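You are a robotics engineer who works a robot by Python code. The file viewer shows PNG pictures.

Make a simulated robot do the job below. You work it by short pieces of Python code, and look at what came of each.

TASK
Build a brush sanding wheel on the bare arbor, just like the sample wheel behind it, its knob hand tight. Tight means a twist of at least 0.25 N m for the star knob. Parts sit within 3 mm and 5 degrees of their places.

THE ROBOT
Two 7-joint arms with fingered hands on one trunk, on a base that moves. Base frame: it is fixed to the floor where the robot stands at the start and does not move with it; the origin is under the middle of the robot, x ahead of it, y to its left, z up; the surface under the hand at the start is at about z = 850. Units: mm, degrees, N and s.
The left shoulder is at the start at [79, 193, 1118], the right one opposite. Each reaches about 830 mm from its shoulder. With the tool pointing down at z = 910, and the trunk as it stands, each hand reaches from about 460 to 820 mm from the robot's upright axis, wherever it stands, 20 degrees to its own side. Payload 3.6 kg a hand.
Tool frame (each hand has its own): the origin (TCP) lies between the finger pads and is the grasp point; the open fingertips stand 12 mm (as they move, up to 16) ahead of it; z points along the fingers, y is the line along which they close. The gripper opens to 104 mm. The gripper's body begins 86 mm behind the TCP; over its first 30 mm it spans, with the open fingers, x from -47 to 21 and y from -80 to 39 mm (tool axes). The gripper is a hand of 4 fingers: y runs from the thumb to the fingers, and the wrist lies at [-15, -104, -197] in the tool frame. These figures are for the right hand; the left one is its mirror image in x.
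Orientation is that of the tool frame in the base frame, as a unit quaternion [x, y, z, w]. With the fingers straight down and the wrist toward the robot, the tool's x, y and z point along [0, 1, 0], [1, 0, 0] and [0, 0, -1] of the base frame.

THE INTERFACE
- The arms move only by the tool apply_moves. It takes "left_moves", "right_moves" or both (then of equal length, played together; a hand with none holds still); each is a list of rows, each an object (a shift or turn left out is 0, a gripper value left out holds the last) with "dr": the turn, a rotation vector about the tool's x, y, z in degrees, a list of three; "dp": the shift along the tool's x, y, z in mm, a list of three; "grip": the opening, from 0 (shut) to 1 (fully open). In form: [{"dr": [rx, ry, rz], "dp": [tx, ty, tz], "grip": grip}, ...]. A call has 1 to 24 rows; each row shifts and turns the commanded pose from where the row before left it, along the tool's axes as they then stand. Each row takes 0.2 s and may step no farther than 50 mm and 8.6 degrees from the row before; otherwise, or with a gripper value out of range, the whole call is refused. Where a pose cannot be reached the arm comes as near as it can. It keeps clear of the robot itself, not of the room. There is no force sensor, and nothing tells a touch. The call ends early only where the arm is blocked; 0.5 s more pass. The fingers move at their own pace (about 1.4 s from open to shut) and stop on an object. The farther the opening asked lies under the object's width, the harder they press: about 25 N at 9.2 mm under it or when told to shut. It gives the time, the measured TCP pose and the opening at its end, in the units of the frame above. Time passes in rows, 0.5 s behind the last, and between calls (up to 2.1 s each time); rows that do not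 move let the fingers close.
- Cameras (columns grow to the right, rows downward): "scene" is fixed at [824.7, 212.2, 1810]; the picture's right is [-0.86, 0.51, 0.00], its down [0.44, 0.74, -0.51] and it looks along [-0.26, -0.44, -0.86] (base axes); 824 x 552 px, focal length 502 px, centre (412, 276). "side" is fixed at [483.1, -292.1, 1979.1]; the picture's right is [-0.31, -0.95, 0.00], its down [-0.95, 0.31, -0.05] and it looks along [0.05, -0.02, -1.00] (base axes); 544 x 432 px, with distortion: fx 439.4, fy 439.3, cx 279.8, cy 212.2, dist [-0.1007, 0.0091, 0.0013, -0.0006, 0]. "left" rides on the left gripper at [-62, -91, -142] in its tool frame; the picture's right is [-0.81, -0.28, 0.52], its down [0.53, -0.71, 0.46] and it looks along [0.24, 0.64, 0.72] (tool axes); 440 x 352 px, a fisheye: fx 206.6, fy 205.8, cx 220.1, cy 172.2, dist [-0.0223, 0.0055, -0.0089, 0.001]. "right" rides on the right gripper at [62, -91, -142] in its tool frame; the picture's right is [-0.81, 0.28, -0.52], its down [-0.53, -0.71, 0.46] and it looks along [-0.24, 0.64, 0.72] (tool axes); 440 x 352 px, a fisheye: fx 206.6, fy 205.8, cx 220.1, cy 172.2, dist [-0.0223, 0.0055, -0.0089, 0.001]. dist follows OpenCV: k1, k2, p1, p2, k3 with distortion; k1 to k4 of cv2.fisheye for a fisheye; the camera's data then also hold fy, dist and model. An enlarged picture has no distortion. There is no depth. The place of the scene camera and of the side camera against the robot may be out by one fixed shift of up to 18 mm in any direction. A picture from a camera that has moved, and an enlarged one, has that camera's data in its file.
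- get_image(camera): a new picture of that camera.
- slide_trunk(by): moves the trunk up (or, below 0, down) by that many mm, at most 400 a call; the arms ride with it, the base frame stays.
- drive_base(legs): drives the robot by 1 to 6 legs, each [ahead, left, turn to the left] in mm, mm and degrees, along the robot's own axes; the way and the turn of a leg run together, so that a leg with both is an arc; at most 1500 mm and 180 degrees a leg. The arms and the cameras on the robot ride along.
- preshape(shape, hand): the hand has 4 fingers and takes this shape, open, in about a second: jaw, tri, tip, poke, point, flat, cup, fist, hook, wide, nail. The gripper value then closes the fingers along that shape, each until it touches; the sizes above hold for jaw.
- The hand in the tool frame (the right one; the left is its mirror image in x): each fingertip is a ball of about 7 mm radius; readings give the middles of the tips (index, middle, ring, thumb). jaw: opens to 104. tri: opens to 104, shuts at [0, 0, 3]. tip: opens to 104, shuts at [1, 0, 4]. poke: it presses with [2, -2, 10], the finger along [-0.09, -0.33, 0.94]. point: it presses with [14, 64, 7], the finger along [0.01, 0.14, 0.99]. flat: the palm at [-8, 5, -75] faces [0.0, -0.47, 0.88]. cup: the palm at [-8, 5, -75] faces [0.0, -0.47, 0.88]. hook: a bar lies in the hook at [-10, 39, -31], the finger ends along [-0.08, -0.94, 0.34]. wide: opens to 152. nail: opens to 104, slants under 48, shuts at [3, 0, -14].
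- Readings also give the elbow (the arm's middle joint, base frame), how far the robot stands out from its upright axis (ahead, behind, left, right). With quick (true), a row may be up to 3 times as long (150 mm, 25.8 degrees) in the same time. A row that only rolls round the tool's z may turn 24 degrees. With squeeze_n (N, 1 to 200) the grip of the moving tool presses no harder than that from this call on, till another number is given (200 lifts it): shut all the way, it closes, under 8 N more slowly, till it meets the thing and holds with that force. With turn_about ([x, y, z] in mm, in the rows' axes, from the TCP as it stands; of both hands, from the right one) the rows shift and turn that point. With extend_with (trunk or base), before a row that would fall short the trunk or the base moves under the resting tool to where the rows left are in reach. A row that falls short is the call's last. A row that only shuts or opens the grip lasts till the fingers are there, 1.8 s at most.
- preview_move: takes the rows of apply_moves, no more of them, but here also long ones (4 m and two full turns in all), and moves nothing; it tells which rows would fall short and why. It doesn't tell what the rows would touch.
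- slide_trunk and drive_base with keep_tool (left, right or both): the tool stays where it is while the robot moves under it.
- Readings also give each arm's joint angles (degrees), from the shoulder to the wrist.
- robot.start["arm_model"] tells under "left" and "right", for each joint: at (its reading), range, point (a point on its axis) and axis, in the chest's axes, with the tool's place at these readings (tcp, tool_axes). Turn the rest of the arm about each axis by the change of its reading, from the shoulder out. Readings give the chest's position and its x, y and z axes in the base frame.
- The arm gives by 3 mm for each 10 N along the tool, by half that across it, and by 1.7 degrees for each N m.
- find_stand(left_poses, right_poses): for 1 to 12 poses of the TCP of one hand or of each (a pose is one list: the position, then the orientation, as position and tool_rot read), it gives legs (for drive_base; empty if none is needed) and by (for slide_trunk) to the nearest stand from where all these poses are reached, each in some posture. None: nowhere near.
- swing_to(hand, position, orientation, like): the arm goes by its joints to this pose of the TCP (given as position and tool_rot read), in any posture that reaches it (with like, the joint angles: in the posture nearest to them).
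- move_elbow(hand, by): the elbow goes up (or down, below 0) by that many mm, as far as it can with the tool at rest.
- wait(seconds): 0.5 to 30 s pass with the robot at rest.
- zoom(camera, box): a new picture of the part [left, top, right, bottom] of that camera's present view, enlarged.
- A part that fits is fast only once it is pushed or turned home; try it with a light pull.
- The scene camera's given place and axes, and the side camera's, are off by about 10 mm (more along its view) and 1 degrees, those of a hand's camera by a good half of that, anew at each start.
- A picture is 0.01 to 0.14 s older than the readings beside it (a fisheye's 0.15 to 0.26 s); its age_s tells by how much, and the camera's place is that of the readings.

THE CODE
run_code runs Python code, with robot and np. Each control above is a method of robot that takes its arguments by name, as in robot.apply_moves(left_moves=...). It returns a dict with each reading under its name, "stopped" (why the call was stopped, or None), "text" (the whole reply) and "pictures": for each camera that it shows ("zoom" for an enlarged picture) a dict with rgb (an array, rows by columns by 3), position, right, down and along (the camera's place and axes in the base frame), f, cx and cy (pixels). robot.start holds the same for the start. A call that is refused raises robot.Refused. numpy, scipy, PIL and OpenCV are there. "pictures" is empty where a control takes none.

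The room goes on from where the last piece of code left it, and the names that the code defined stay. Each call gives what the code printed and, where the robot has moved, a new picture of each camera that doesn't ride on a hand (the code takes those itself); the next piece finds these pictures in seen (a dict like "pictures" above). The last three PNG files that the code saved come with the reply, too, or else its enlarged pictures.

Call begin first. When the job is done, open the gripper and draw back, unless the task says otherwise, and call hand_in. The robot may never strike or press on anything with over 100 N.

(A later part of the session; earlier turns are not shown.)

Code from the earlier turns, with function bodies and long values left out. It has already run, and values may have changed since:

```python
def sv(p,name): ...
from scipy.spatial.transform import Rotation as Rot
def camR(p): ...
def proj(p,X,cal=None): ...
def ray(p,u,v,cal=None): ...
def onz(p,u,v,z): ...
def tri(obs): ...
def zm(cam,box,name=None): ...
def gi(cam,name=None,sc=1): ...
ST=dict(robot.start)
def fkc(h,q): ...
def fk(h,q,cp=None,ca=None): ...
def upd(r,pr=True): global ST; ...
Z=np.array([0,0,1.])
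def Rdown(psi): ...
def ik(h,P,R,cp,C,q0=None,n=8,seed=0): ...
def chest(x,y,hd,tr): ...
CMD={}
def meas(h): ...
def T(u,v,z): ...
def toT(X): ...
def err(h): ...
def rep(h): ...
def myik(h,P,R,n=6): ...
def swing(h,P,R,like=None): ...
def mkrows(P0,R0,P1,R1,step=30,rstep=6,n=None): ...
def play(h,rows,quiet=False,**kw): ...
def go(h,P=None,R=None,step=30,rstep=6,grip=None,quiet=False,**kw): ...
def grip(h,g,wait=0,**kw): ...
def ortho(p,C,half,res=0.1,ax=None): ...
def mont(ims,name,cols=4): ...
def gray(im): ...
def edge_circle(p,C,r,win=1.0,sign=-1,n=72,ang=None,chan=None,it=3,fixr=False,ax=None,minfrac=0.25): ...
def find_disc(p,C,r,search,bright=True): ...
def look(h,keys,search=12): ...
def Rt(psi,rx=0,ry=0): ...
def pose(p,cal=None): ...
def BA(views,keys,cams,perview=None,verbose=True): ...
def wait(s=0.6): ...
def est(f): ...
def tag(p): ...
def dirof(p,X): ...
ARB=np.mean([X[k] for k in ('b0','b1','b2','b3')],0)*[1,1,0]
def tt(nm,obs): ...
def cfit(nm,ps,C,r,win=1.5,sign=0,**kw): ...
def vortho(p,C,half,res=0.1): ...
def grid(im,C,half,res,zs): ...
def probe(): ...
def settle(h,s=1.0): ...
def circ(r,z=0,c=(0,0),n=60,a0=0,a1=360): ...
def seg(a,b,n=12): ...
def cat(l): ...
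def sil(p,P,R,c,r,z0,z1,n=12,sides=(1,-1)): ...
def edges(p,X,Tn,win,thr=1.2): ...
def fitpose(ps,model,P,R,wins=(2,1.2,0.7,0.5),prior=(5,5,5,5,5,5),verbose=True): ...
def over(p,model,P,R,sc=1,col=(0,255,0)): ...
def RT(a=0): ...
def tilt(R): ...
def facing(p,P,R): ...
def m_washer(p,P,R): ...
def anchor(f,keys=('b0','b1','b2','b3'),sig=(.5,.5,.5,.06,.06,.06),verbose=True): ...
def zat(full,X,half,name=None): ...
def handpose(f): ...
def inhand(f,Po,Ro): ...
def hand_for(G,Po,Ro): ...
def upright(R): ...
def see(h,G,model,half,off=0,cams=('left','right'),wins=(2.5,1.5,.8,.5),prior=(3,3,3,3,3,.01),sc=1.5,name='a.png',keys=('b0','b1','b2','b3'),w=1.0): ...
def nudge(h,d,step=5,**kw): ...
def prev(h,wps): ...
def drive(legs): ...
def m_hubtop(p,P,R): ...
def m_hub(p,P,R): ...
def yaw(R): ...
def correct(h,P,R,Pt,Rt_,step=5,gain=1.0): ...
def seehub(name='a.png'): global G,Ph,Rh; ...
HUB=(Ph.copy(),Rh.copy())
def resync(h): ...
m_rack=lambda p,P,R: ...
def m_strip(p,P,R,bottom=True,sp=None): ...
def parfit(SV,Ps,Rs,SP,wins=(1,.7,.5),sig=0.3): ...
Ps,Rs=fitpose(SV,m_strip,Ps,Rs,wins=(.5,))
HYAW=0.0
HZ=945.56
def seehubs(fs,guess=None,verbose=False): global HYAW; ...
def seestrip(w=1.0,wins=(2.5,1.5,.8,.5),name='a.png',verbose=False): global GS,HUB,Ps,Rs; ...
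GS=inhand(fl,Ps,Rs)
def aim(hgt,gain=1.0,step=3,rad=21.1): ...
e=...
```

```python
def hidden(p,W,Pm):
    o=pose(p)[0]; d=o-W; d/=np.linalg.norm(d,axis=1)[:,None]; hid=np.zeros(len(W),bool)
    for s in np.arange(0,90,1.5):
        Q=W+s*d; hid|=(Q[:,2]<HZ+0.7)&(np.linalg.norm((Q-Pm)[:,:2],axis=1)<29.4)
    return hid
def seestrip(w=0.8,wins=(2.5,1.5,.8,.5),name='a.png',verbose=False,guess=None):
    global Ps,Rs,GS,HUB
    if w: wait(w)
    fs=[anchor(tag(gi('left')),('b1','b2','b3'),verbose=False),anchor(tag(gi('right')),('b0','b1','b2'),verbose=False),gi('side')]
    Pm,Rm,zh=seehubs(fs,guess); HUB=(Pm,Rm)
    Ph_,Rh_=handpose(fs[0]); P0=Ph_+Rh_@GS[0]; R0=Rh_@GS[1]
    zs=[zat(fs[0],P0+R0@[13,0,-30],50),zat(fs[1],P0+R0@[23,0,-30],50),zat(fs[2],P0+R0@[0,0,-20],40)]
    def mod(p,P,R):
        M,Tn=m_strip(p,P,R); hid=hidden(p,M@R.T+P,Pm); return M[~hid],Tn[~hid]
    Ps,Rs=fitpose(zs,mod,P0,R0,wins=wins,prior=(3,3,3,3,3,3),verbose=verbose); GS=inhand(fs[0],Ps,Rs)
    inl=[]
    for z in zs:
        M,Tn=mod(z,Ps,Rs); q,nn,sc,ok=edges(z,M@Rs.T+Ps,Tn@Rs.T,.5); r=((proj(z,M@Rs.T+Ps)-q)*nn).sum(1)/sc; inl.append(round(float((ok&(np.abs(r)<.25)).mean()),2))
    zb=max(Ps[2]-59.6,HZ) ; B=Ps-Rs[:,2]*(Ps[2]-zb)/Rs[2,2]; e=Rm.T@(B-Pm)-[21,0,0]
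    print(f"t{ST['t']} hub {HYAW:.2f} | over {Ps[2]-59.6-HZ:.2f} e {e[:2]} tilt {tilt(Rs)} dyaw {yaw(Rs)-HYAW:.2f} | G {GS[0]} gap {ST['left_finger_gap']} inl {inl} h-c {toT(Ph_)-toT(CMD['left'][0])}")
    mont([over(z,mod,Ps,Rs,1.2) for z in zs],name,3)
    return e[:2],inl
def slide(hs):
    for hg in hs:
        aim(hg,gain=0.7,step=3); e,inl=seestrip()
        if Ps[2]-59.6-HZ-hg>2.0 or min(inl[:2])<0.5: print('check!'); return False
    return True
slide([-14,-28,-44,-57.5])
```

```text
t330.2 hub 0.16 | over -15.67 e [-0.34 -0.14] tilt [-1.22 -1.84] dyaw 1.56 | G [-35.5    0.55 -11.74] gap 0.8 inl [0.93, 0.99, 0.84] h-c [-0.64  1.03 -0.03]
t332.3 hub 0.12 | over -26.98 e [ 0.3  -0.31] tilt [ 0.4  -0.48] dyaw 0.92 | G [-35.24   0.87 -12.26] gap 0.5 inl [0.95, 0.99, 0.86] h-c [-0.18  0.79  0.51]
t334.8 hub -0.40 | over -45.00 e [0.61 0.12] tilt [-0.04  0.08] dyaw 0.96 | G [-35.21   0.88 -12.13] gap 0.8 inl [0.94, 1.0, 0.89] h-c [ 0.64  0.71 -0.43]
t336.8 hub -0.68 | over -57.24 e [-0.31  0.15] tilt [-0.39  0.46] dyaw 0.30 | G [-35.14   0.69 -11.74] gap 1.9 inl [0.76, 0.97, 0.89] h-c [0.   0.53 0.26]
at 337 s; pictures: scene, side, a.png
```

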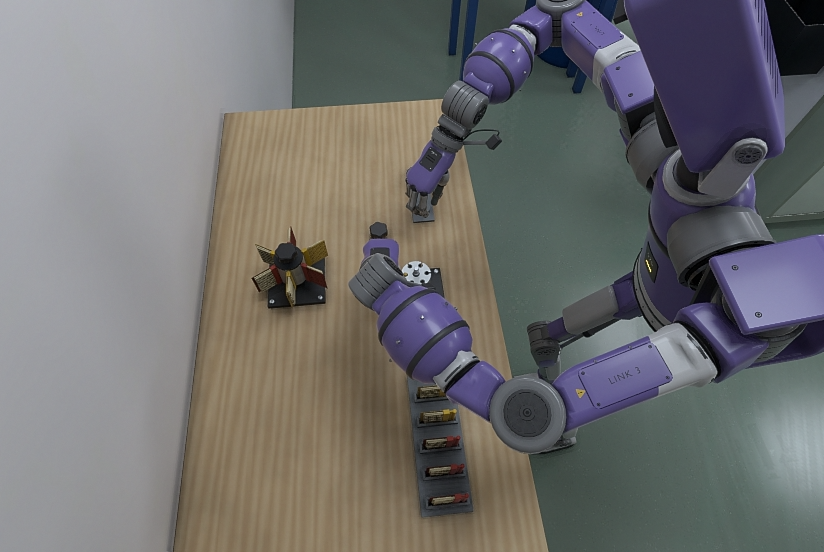

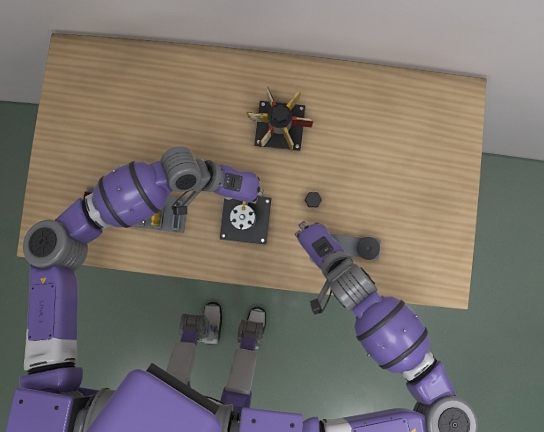

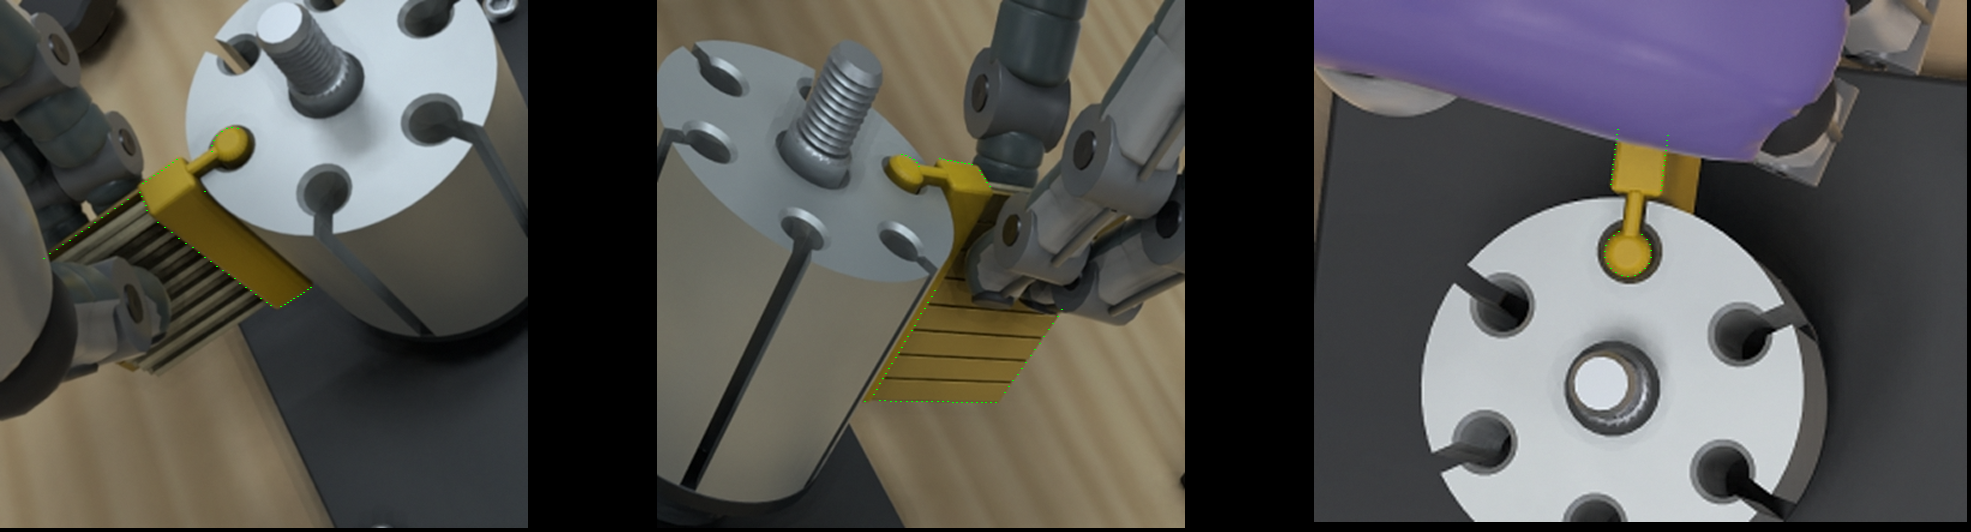

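```python
def arc(h,deg,C=None,stepdeg=3,dz=0,quiet=True,**kw):
    C=ARB if C is None else C; P,R=CMD[h]; n=max(1,int(np.ceil(abs(deg)/stepdeg))); rows=[]
    D=Rot.from_euler('z',deg/n,degrees=True).as_matrix()
    for i in range(n):
        P1=C+D@(P-C)+dz/n*Z; R1=D@R; rows+=mkrows(P,R,P1,R1,n=1); P,R=P1,R1
    return play(h,rows,quiet,**kw)
arc('left',12,stepdeg=2); e,inl=seestrip(guess=HYAW+11)
```

```text
t339.3 hub 9.97 | over -56.73 e [-0.16  0.25] tilt [-0.62 -0.17] dyaw 1.88 | G [-35.26   1.45 -12.44] gap 1.9 inl [0.81, 1.0, 0.98] h-c [-0.04  0.88  0.05]
at 339 s; pictures: scene, side, a.png
```

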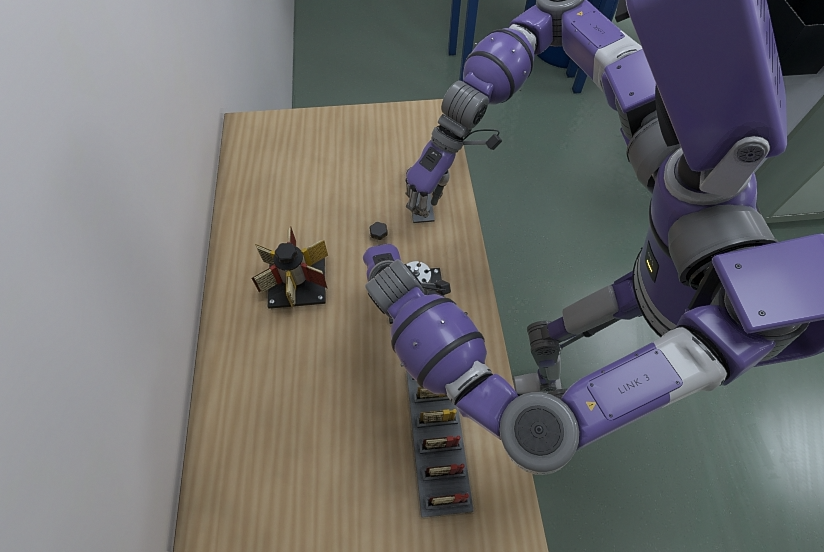

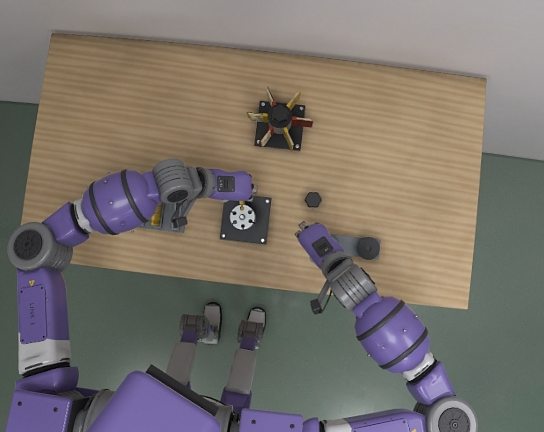

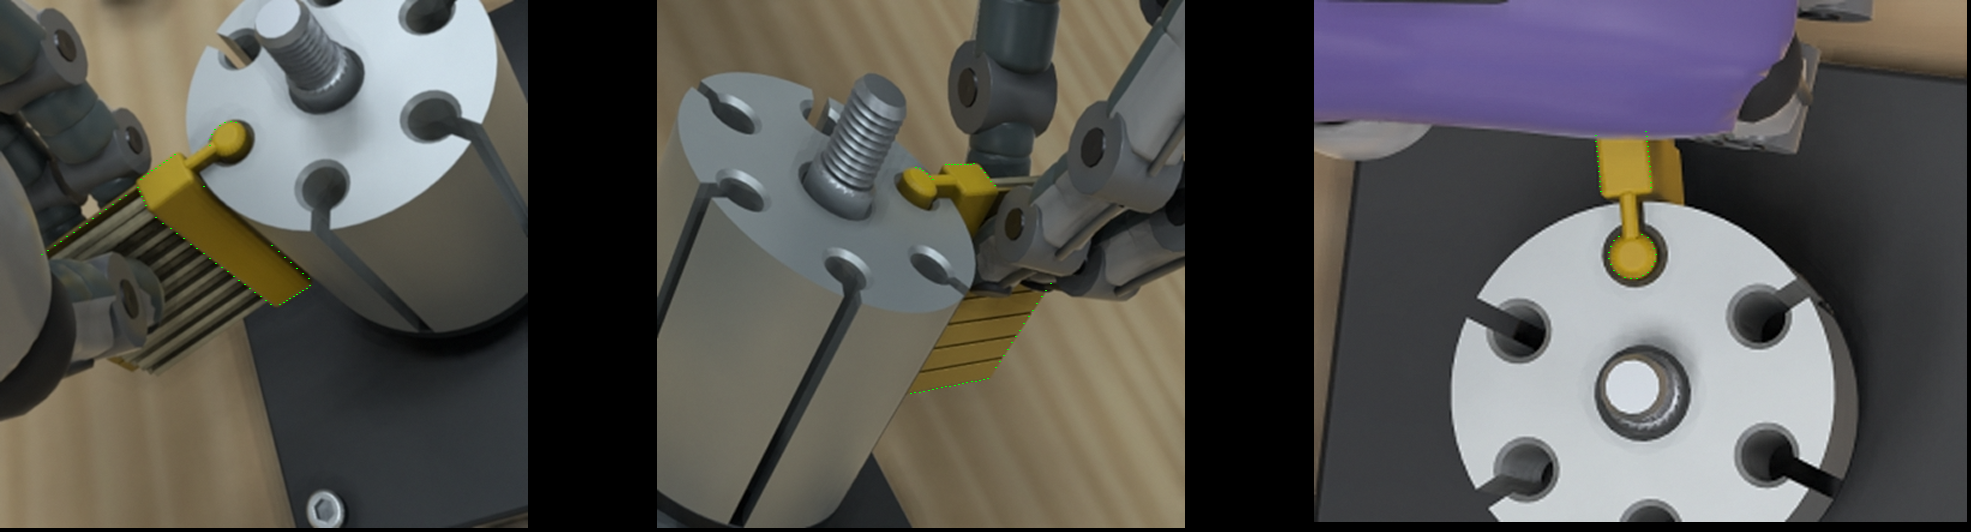

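```python
arc('left',50,stepdeg=2.5); e,inl=seestrip(guess=60)
nudge('left',[0,0,-(Ps[2]-HZ)-0.3],step=1.5); e,inl=seestrip(guess=60)
grip('left',0.24,2); go('left',CMD['left'][0]+70*Z,step=12)
def seewheel(name='b.png',guess=0):
    wait(0.8); fs=[anchor(tag(gi('left')),('b1','b2','b3'),verbose=False),anchor(tag(gi('right')),('b0','b1','b2'),verbose=False),gi('side')]
    global HUB
    Pm,Rm,zh=seehubs(fs,guess); HUB=(Pm,Rm); print('hub',toT(Pm),'yaw',round(HYAW,2))
    mont([z['rgb'] for z in zh],name,3); return fs
fs=seewheel()
```

```text
t345.2 hub 56.57 | over -57.16 e [-0.18 -0.53] tilt [0.21 0.03] dyaw 5.75 | G [-35.73   2.32 -12.21] gap 0.8 inl [0.84, 0.51, 0.59] h-c [ 0.48  0.14 -0.31]
t346.9 hub 56.87 | over -59.58 e [-0.4   0.01] tilt [0.17 0.07] dyaw 5.10 | G [-35.93   2.23 -12.62] gap 0.2 inl [0.97, 0.7, 0.54] h-c [ 0.05  0.46 -0.38]
left gap 23.7 tips [[-8.9, 20.0, 4.0], [8.8, 19.1, 3.7], [25.2, -7.7, -56.2], [-0.5, -20.6, 2.8]]
left T [  29.43   48.03 1005.2 ] err [ 0.29 -0.1   1.07] [ 0.14  0.31 -0.18] gap 23.7 q [102.0, 31.0, -82.5, 116.3, 48.7, -71.8, 54.8] stopped None
hub [ -0.2   -0.09 945.56] yaw -3.24
at 351 s; pictures: scene, side, a.png, b.png
```

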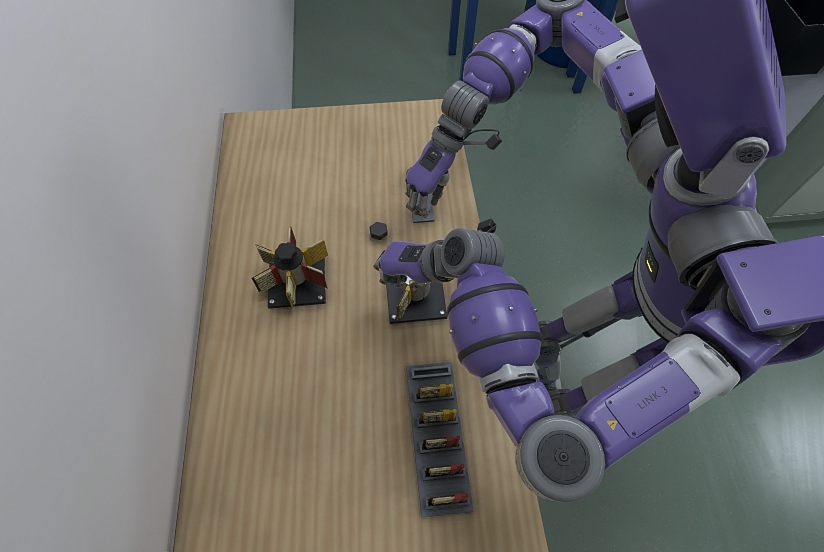

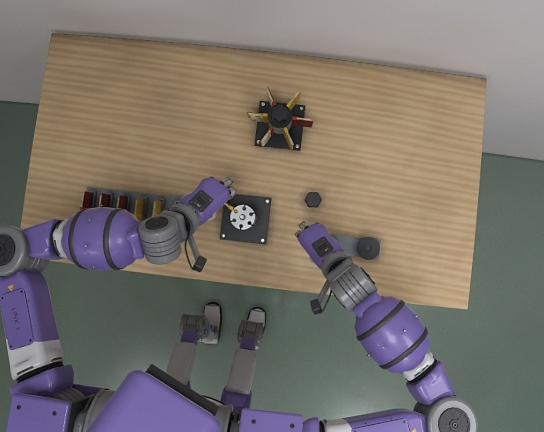

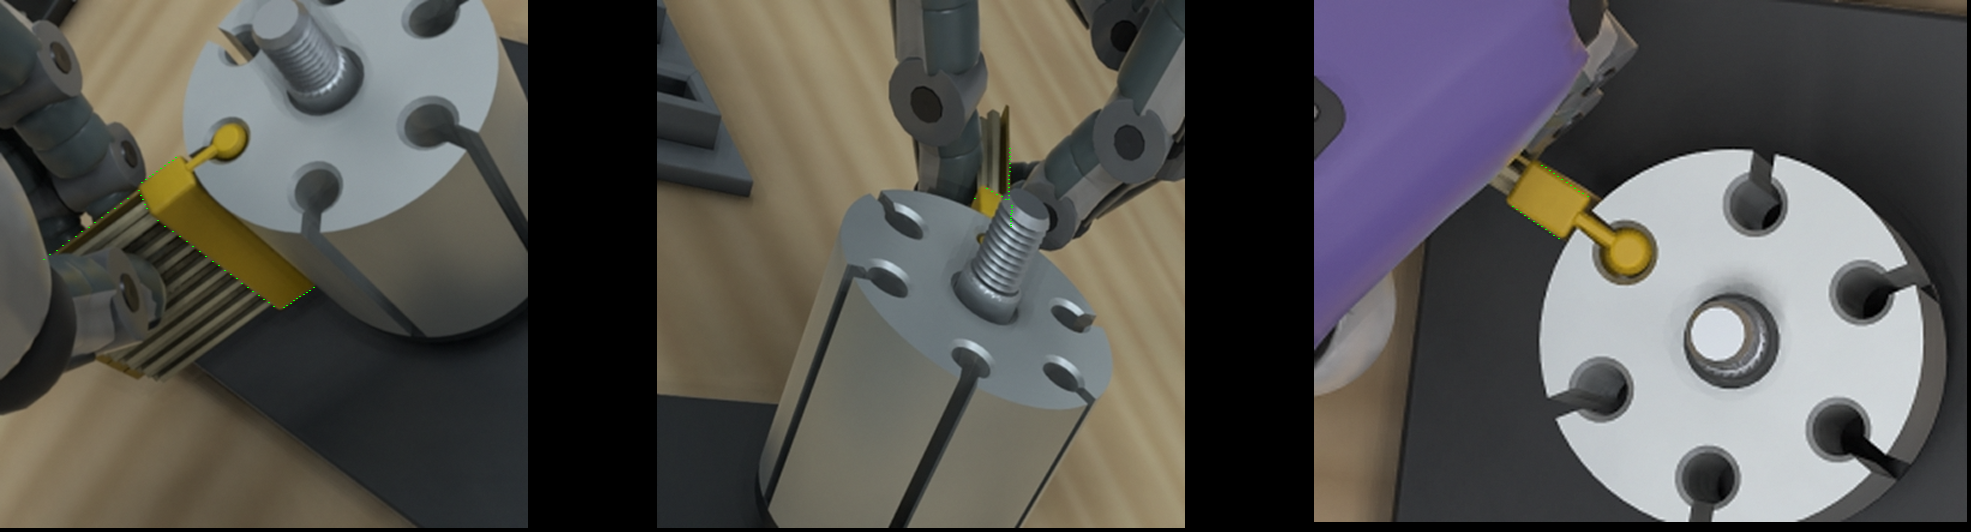

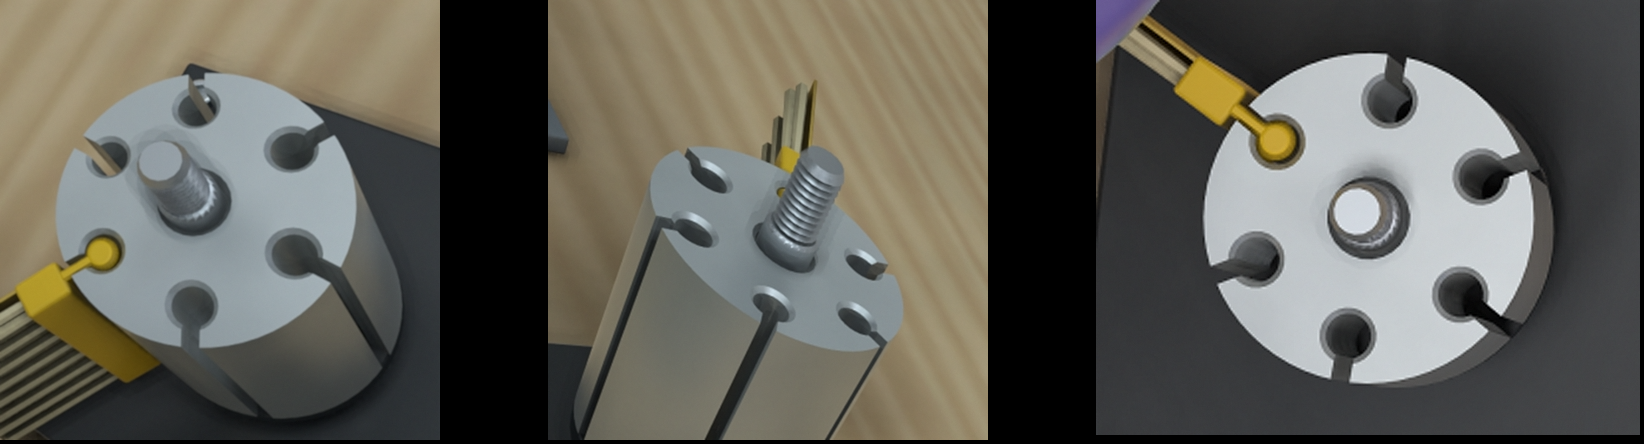

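```python
def pick(i):
    global GS
    v0=174.95+46*i
    go('left',CMD['left'][0]*[1,1,0]+1020*Z,grip=0.22,quiet=True); go('left',T(-3,v0,1010),Rt(-90),quiet=True); go('left',T(-3,v0,935),step=15,quiet=True)
    wait(0.9); f=tag(gi('left')); z=zat(f,T(-20,v0,900),42)
    P1,R1=fitpose([z],m_rack,T(-40.1,v0,915.6),RT(0),wins=(2,1.2,.6),prior=(2,2,.3,.3,.3,1)); hp=handpose(f)[0]
    d=toT(P1+R1@[37,-0.3,-10.5])-toT(hp); print('strip',toT(P1),'yaw',round(yaw(R1),1),'move',d)
    im=over(z,m_rack,P1,R1,1)
    if np.abs(d[:2]).max()>4: mont([im],'a.png'); raise RuntimeError('strip not where expected')
    nudge('left',[d[0],d[1],-5]); nudge('left',[0,0,d[2]+5],step=6); wait(0.5); z0=zat(tag(gi('left')),T(-15,v0,895),50)
    grip('left',0.0,4,squeeze_n=12)
    nudge('left',[0,0,24],step=4); wait(0.8); f=tag(gi('left')); Ph_,Rh_=handpose(f); z2=zat(f,T(-15,v0,919),50)
    P2,R2=fitpose([z2],m_strip,Ph_+Rh_@[-36,-0.5,-12],RT(1),wins=(4,3,2,1,.5),prior=(3,3,2,3,3,3)); GS=inhand(f,P2,R2); print('in hand',GS[0],tilt(R2),yaw(R2))
    mont([im,z0['rgb'],over(z2,m_strip,P2,R2,1)],'b.png',3)
pick(3)
```

```text
fit [('left', 64, 97, 0.06)] shift [ 0.59 -0.59 -0.23 -0.05 -0.01  3.46]
strip [-39.51 312.36 915.37] yaw 3.5 move [ -0.31   0.74 -30.07]
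left gap 1.4 tips [[-8.5, 7.7, 4.9], [8.0, 8.8, 3.4], [25.1, -5.2, -65.1], [0.5, -7.2, 2.6]]
   fit [('left', 93, 117, 0.11)] shift [-0.26 -1.72 -0.52  2.62  0.21  1.5 ]
in hand [-36.23   1.23 -11.47] [ 0.29 -2.62] 2.504092573037514
at 364 s; pictures: scene, side, b.png
```

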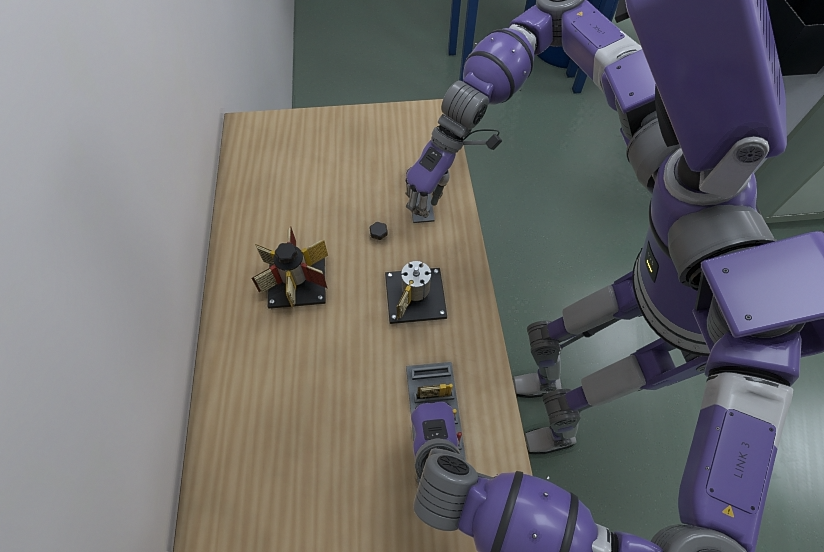

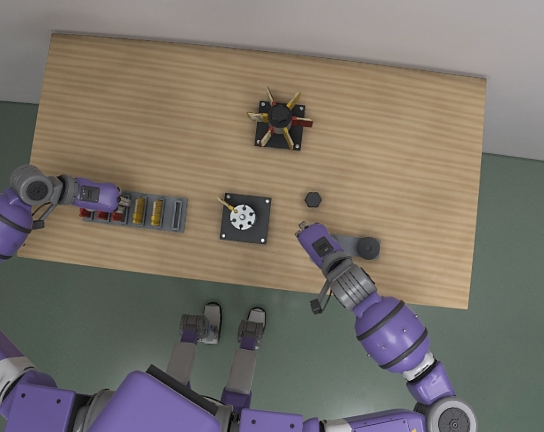

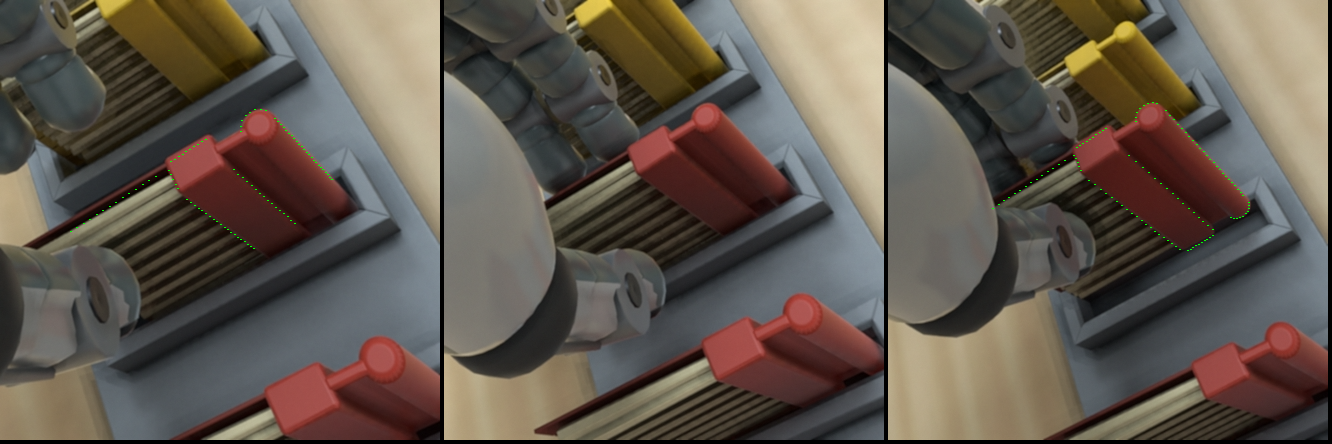

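```python
def bring():
    go('left',CMD['left'][0]*[1,1,0]+1030*Z,step=20,quiet=True)
    Pm,Rm=HUB; P,R=hand_for(GS,Pm+Rm@[21.1,0,0]+(59.6+33)*Z,Rm); go('left',P,R,step=25,quiet=True)
    nudge('left',[0,0,-20],step=8); wait(2.0)
    return seestrip(wins=(4,3,2,1,.5))
e,inl=bring()
aim(6); e,inl=seestrip()
```

```text
t372.5 hub -3.29 | over 12.64 e [ 1.61 -2.2 ] tilt [-0.79  1.79] dyaw -1.67 | G [-35.97   0.44 -10.66] gap 0.0 inl [0.86, 0.99, 0.95] h-c [ 0.05 -1.24  0.39]
t374.3 hub -3.28 | over 5.55 e [-0.51  0.27] tilt [-0.    0.16] dyaw -0.24 | G [-35.96   0.34 -10.84] gap 0.0 inl [0.9, 0.97, 0.98] h-c [-0.59 -0.91 -0.31]
at 374 s; pictures: scene, side, a.png
```

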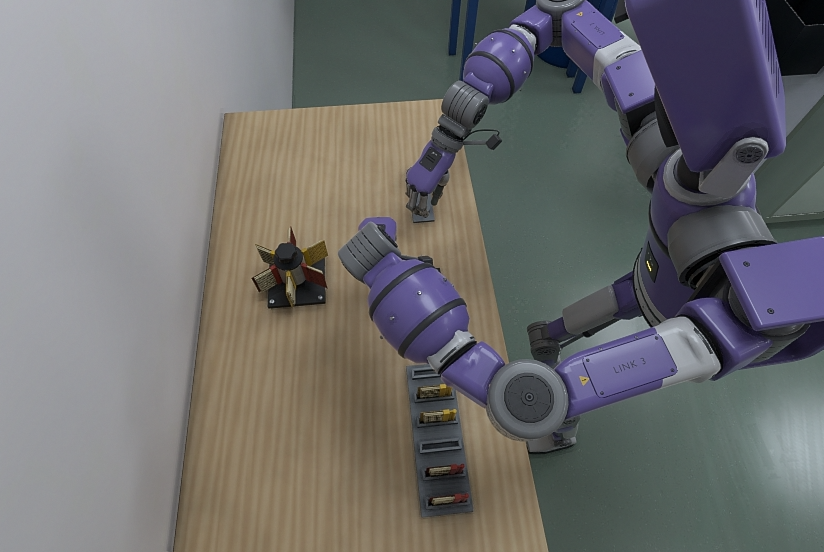

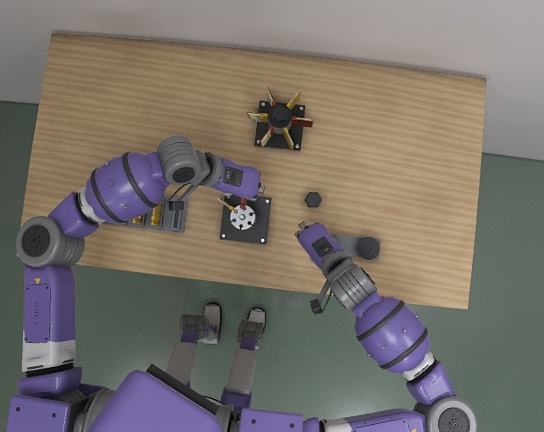

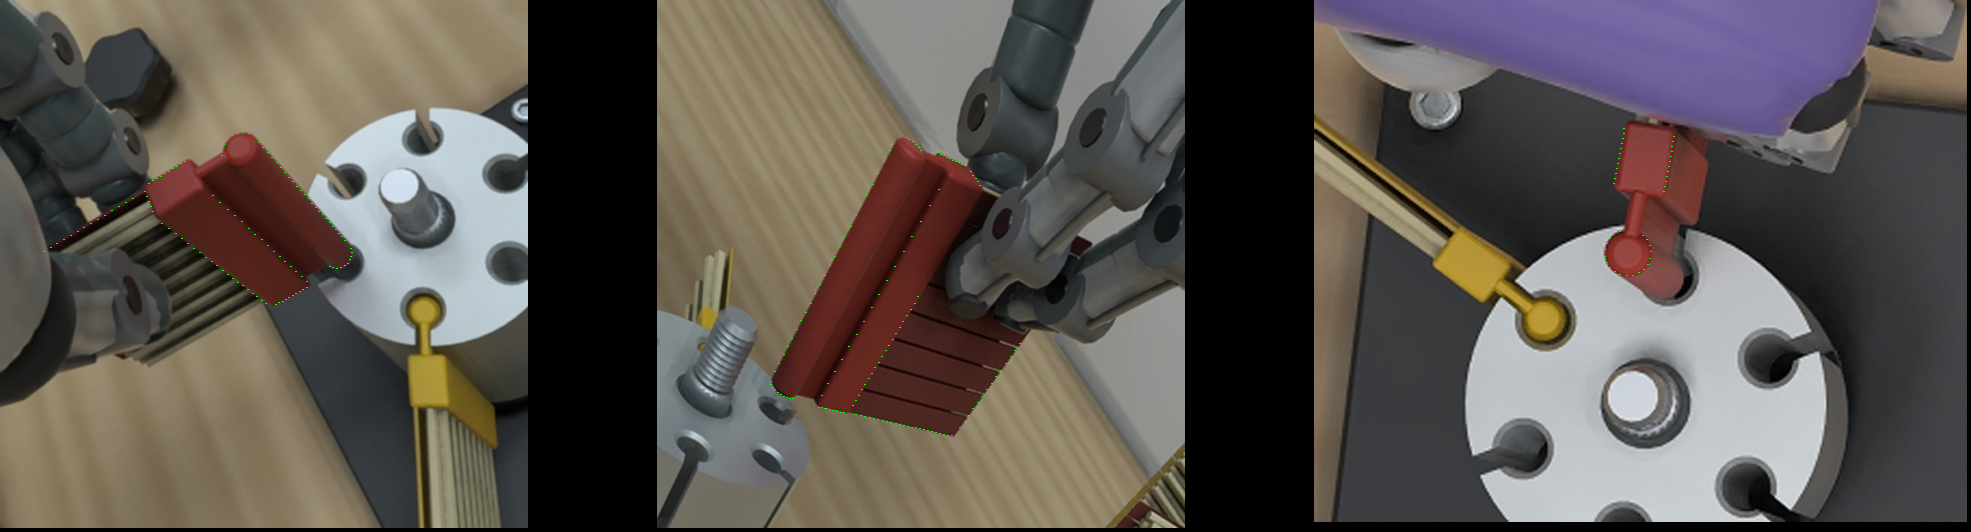

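```python
def hgt(): return Ps[2]-59.6-HZ
def fine(e,dz,g=0.75):
    d=HUB[1]@np.array([-(e[0]-0.1)*g,-e[1]*g,dz]); go('left',CMD['left'][0]+d,step=1.5,quiet=True)
def enter(e):
    for k in range(9):
        h=hgt(); ok=abs(e[0]-0.1)<0.5 and abs(e[1])<0.42
        if np.abs(tilt(Rs)).max()>1.3 or abs(yaw(Rs)-HYAW)>1.5:
            aim(max(2.5,h-2))
        elif h>3.2: fine(e,2.2-h)
        elif ok and h<1.2:
            fine(e,-2.3-h,0.4); e,inl=seestrip()
            if hgt()<-1.4: return True
            print('did not enter'); nudge('left',[0,0,3.5])
        elif h>1.2: fine(e,0.5-h)
        else: fine(e,0.0 if h>0 else 0.8,0.9)
        e,inl=seestrip()
        if min(inl)<0.5: print('bad fit'); return False
    return False
ok=enter(e)
if ok: ok=slide([-9,-24,-42,-57.5])
print(ok)
```

```text
t375.9 hub -3.30 | over 1.98 e [-0.64  0.38] tilt [0.13 0.06] dyaw -0.16 | G [-36.03   0.36 -10.82] gap 0.0 inl [0.9, 0.99, 1.0] h-c [-0.92 -0.69 -0.55]
t377.3 hub -3.28 | over 0.91 e [0.4  0.36] tilt [0.08 0.07] dyaw -0.17 | G [-36.02   0.48 -10.61] gap 0.0 inl [0.9, 0.99, 0.95] h-c [-0.45 -0.37  0.07]
t378.9 hub -3.21 | over -2.51 e [0.19 0.29] tilt [0.33 0.18] dyaw -0.49 | G [-36.07  -0.07 -11.38] gap 0.0 inl [0.86, 1.0, 0.93] h-c [-0.36 -0.7  -0.88]
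t380.6 hub -3.13 | over -8.64 e [-0.31  0.06] tilt [0.25 0.33] dyaw -0.74 | G [-36.21  -0.18 -11.43] gap 0.0 inl [0.86, 1.0, 0.98] h-c [-0.38 -0.55 -0.42]
t382.8 hub -3.27 | over -22.44 e [-0.12 -0.38] tilt [-0.55 -2.12] dyaw 0.17 | G [-36.28   0.61 -11.88] gap 0.5 inl [0.86, 0.97, 0.91] h-c [-0.67 -1.52  0.61]
t385.5 hub -2.80 | over -42.92 e [ 0.52 -0.05] tilt [ 0.11 -0.58] dyaw 0.98 | G [-36.31   1.84 -11.38] gap 0.0 inl [0.74, 0.99, 1.0] h-c [-0.07 -0.18  0.29]
t387.7 hub -2.84 | over -58.17 e [ 0.37 -0.37] tilt [ 0.15 -0.75] dyaw -0.28 | G [-36.02   1.68 -11.16] gap 0.0 inl [0.68, 0.99, 0.92] h-c [-0.19 -0.7  -0.3 ]
True
at 388 s; pictures: scene, side, a.png
```

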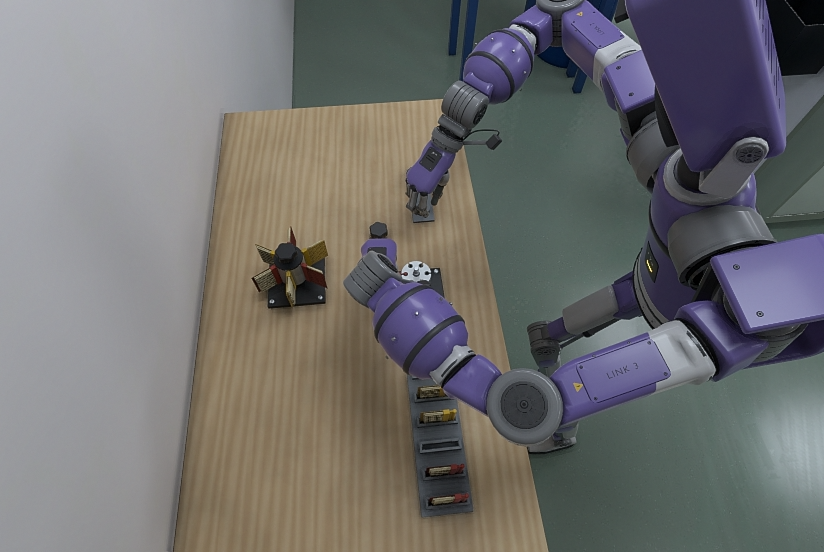

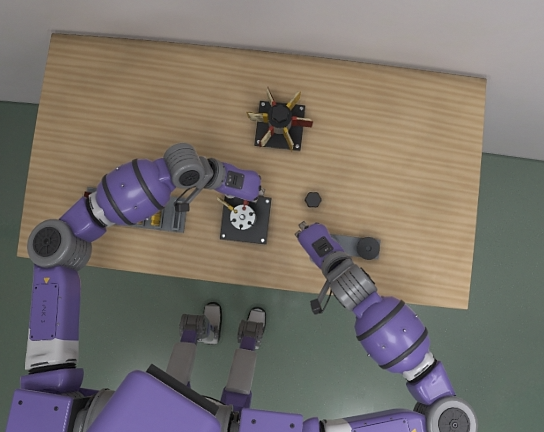

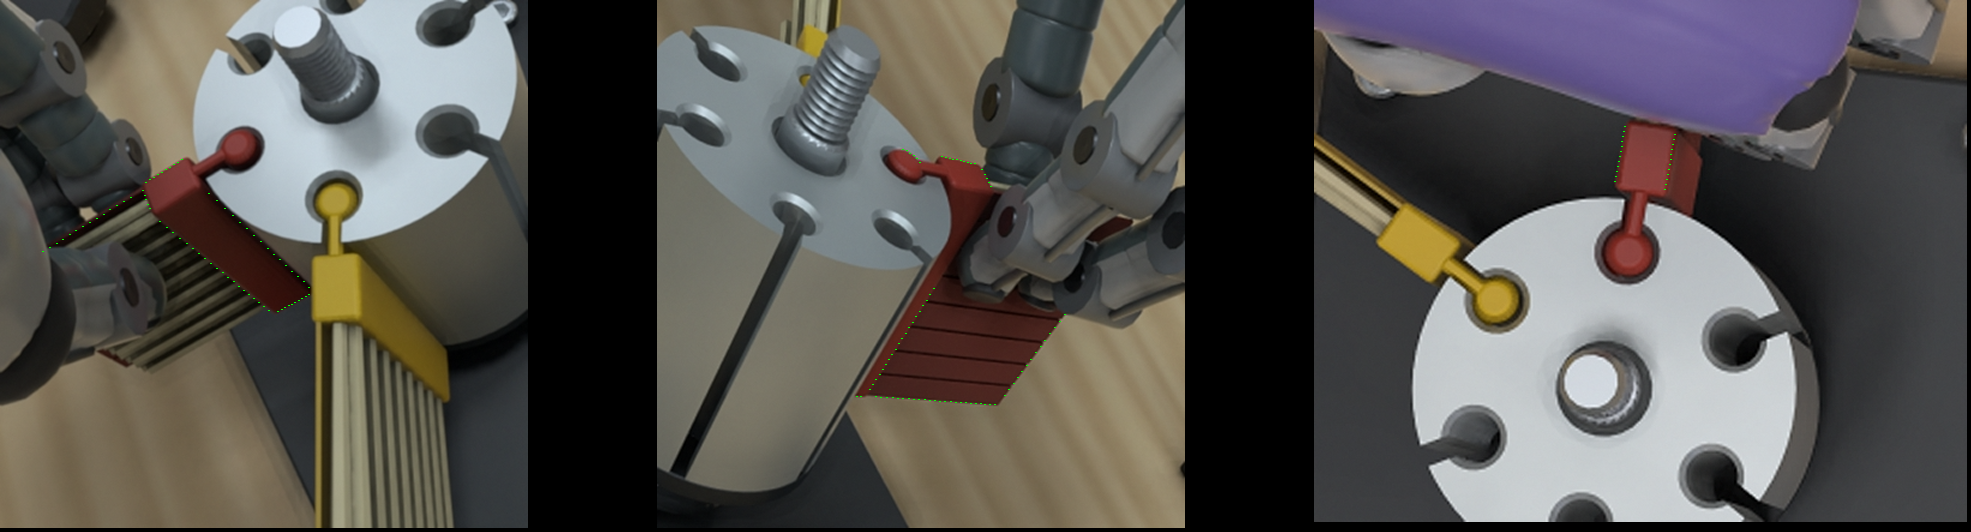

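```python
def finish(target=60):
    if abs(target-HYAW)>2:
        arc('left',target-HYAW+4,stepdeg=2.5); seestrip(guess=target)
    Pm,Rm=HUB; dy=yaw(Rs)-HYAW
    arc('left',-dy,C=Ps*[1,1,0],stepdeg=1.5,dz=-(Ps[2]-HZ)+0.2); seestrip()
    dy=yaw(Rs)-HYAW
    if abs(dy)>1.5: arc('left',-dy,C=Ps*[1,1,0],stepdeg=1.5,dz=-(Ps[2]-HZ)); seestrip()
    grip('left',0.22,2); go('left',CMD['left'][0]+70*Z,step=12,quiet=True)
    return seewheel(guess=HYAW-60*round(HYAW/60))
fs=finish()
def m_top(p,P,R):
    return cat([circ(3.45,-.9,n=16,a0=30,a1=345),seg([10.3,3.85,-.5],[19.2,3.85,-.5],12),seg([10.3,-3.85,-.5],[19.2,-3.85,-.5],12),seg([20,-3,-.5],[20,3,-.5],6)])
def skew(z,ks):
    Pm,Rm=HUB; out=[]
    for k in ks:
        R0=RT(HYAW+60*k); P,R=fitpose([z],m_top,Pm+R0@[21.2,0,-0.3],R0,wins=(1.6,1,.5),prior=(1,1,.01,.01,.01,5),verbose=False)
        out.append(round(float((yaw(R)-HYAW-60*k+180)%360-180),1))
    return out
z=zat(fs[2],T(0,0,HZ),48,'c.png'); print(skew(z,[1,2]))
```

```text
t394.6 hub 59.49 | over -59.74 e [-0.15 -0.54] tilt [-0.12  0.38] dyaw 7.15 | G [-37.67   3.16 -10.59] gap 0.0 inl [0.72, 0.73, 0.67] h-c [ 1.    0.88 -1.39]
t396.8 hub 59.72 | over -59.93 e [ 0.35 -1.28] tilt [1.1  0.17] dyaw 2.44 | G [-37.09   4.45  -9.44] gap 0.0 inl [0.78, 0.45, 0.67] h-c [ 0.5   0.92 -0.83]
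t398.3 hub 59.74 | over -59.43 e [ 0.13 -1.08] tilt [ 0.5  -0.09] dyaw 0.59 | G [-37.26   4.39  -9.23] gap 0.0 inl [0.8, 0.63, 0.62] h-c [ 0.35  0.97 -0.5 ]
left gap 22.3 tips [[-8.9, 18.4, 4.4], [8.2, 19.2, 3.8], [25.5, -7.4, -56.8], [0.4, -18.6, 3.0]]
hub [ -0.27   0.15 945.56] yaw -0.25
[-4.1, 1.0]
at 403 s; pictures: scene, side, a.png, b.png, c.png
```

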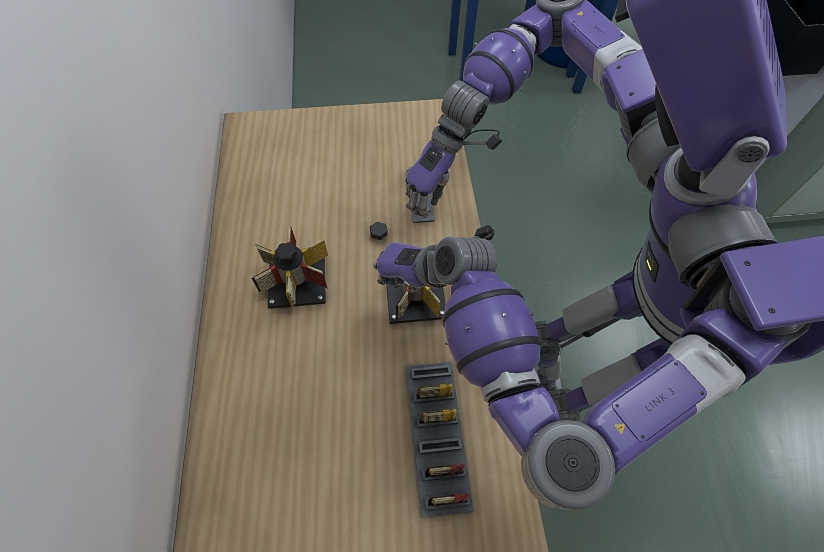

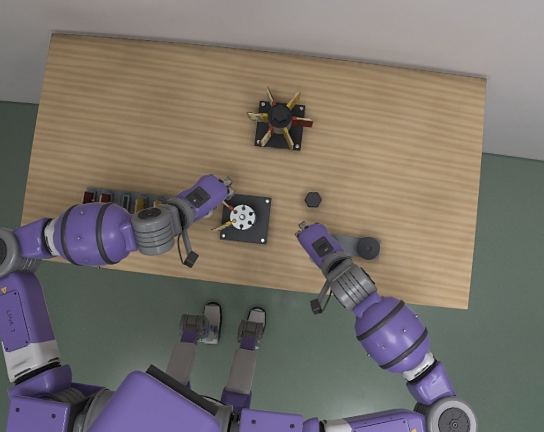

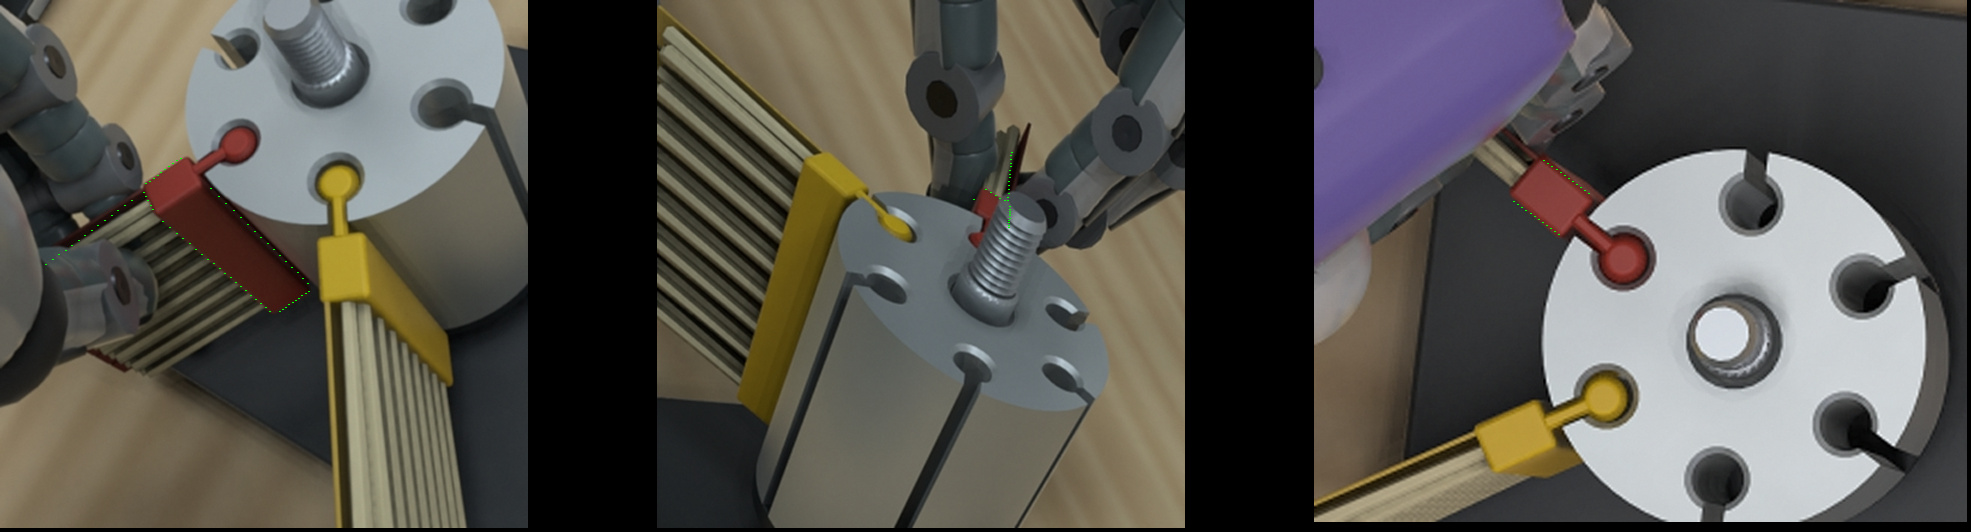

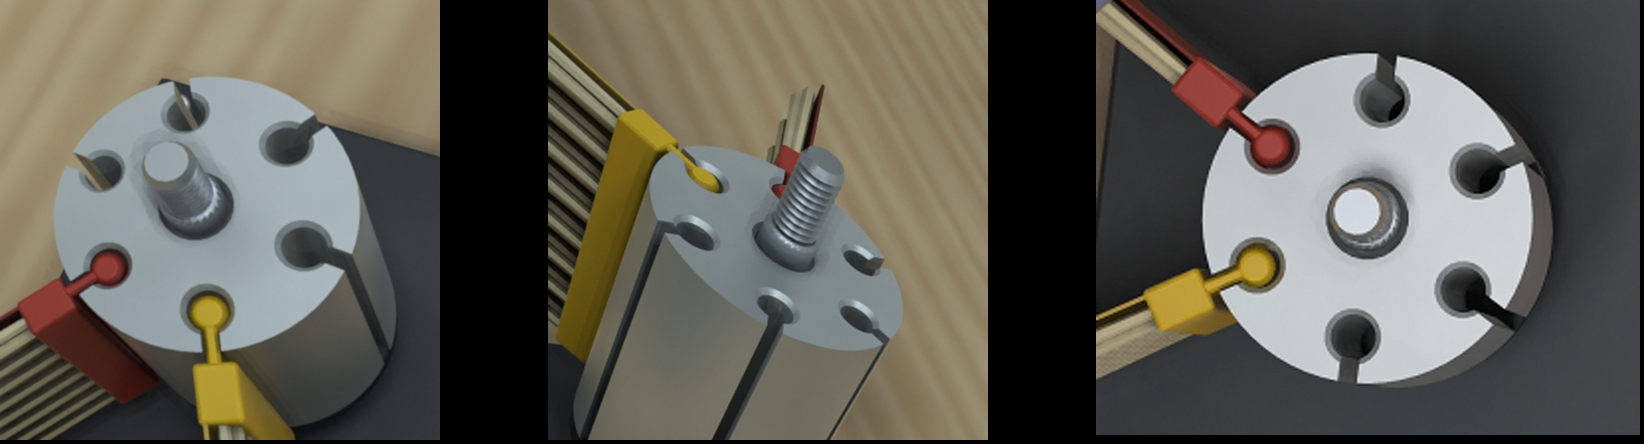

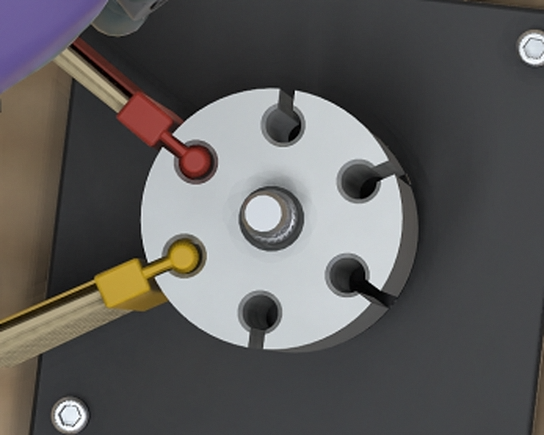

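```python
m_rack=lambda p,P,R: m_strip(p,P,R,False)
def pick(i):
    global GS
    v0=174.95+46*i
    go('left',CMD['left'][0]*[1,1,0]+1020*Z,grip=0.22,quiet=True); go('left',T(-3,v0,1010),Rt(-90),quiet=True); go('left',T(-3,v0,935),step=15,quiet=True)
    wait(0.9); f=tag(gi('left')); z=zat(f,T(-20,v0,900),42)
    P1,R1=fitpose([z],m_rack,T(-40.1,v0,915.6),RT(0),wins=(2,1.2,.6),prior=(2,2,.3,.01,.01,.01)); hp=handpose(f)[0]
    d=toT(P1+R1@[37,0.2,-11])-toT(hp); print('strip',toT(P1),'move',d)
    im=over(z,m_rack,P1,R1,1)
    if np.abs(d[:2]).max()>4: mont([im],'a.png'); raise RuntimeError('strip not where expected')
    nudge('left',[d[0],d[1],-5]); nudge('left',[0,0,d[2]+5],step=6); wait(0.5); z0=zat(tag(gi('left')),T(-15,v0,895),50)
    grip('left',0.0,4,squeeze_n=12)
    nudge('left',[0,0,24],step=4); wait(0.8); f=tag(gi('left')); Ph_,Rh_=handpose(f); z2=zat(f,T(-15,v0,919),50)
    P2,R2=fitpose([z2],m_strip,Ph_+Rh_@[-36,0,-12],RT(1),wins=(4,3,2,1,.5),prior=(3,3,2,3,3,3)); GS=inhand(f,P2,R2); print('in hand',GS[0],tilt(R2),yaw(R2))
    mont([im,z0['rgb'],over(z2,m_strip,P2,R2,1)],'b.png',3)
    return np.abs(GS[0]-[-36,0,-12]).max()<4
ok=pick(1)
if ok:
    e,inl=bring(); ok=min(inl)>0.6
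if ok: aim(6); e,inl=seestrip(); ok=enter(e)
if ok: ok=slide([-9,-24,-42,-57])
print(ok)
```

```text
fit [('left', 96, 97, 0.07)] shift [ 0.14 -0.03  0.9   0.   -0.   -0.  ]
strip [-39.96 220.92 916.5 ] move [ -0.15  -0.94 -29.1 ]
left gap 0.0 tips [[-8.8, 4.2, 5.3], [8.1, 6.6, 4.6], [24.1, -6.4, -64.3], [0.0, -11.1, 3.7]]
   fit [('left', 70, 117, 0.16)] shift [-2.65  5.29  0.37 -4.3  -2.4   0.97]
in hand [-38.77  -5.22 -12.39] [-2.5   4.23] 2.0639302034865925
False
at 415 s; pictures: scene, side, b.png
```

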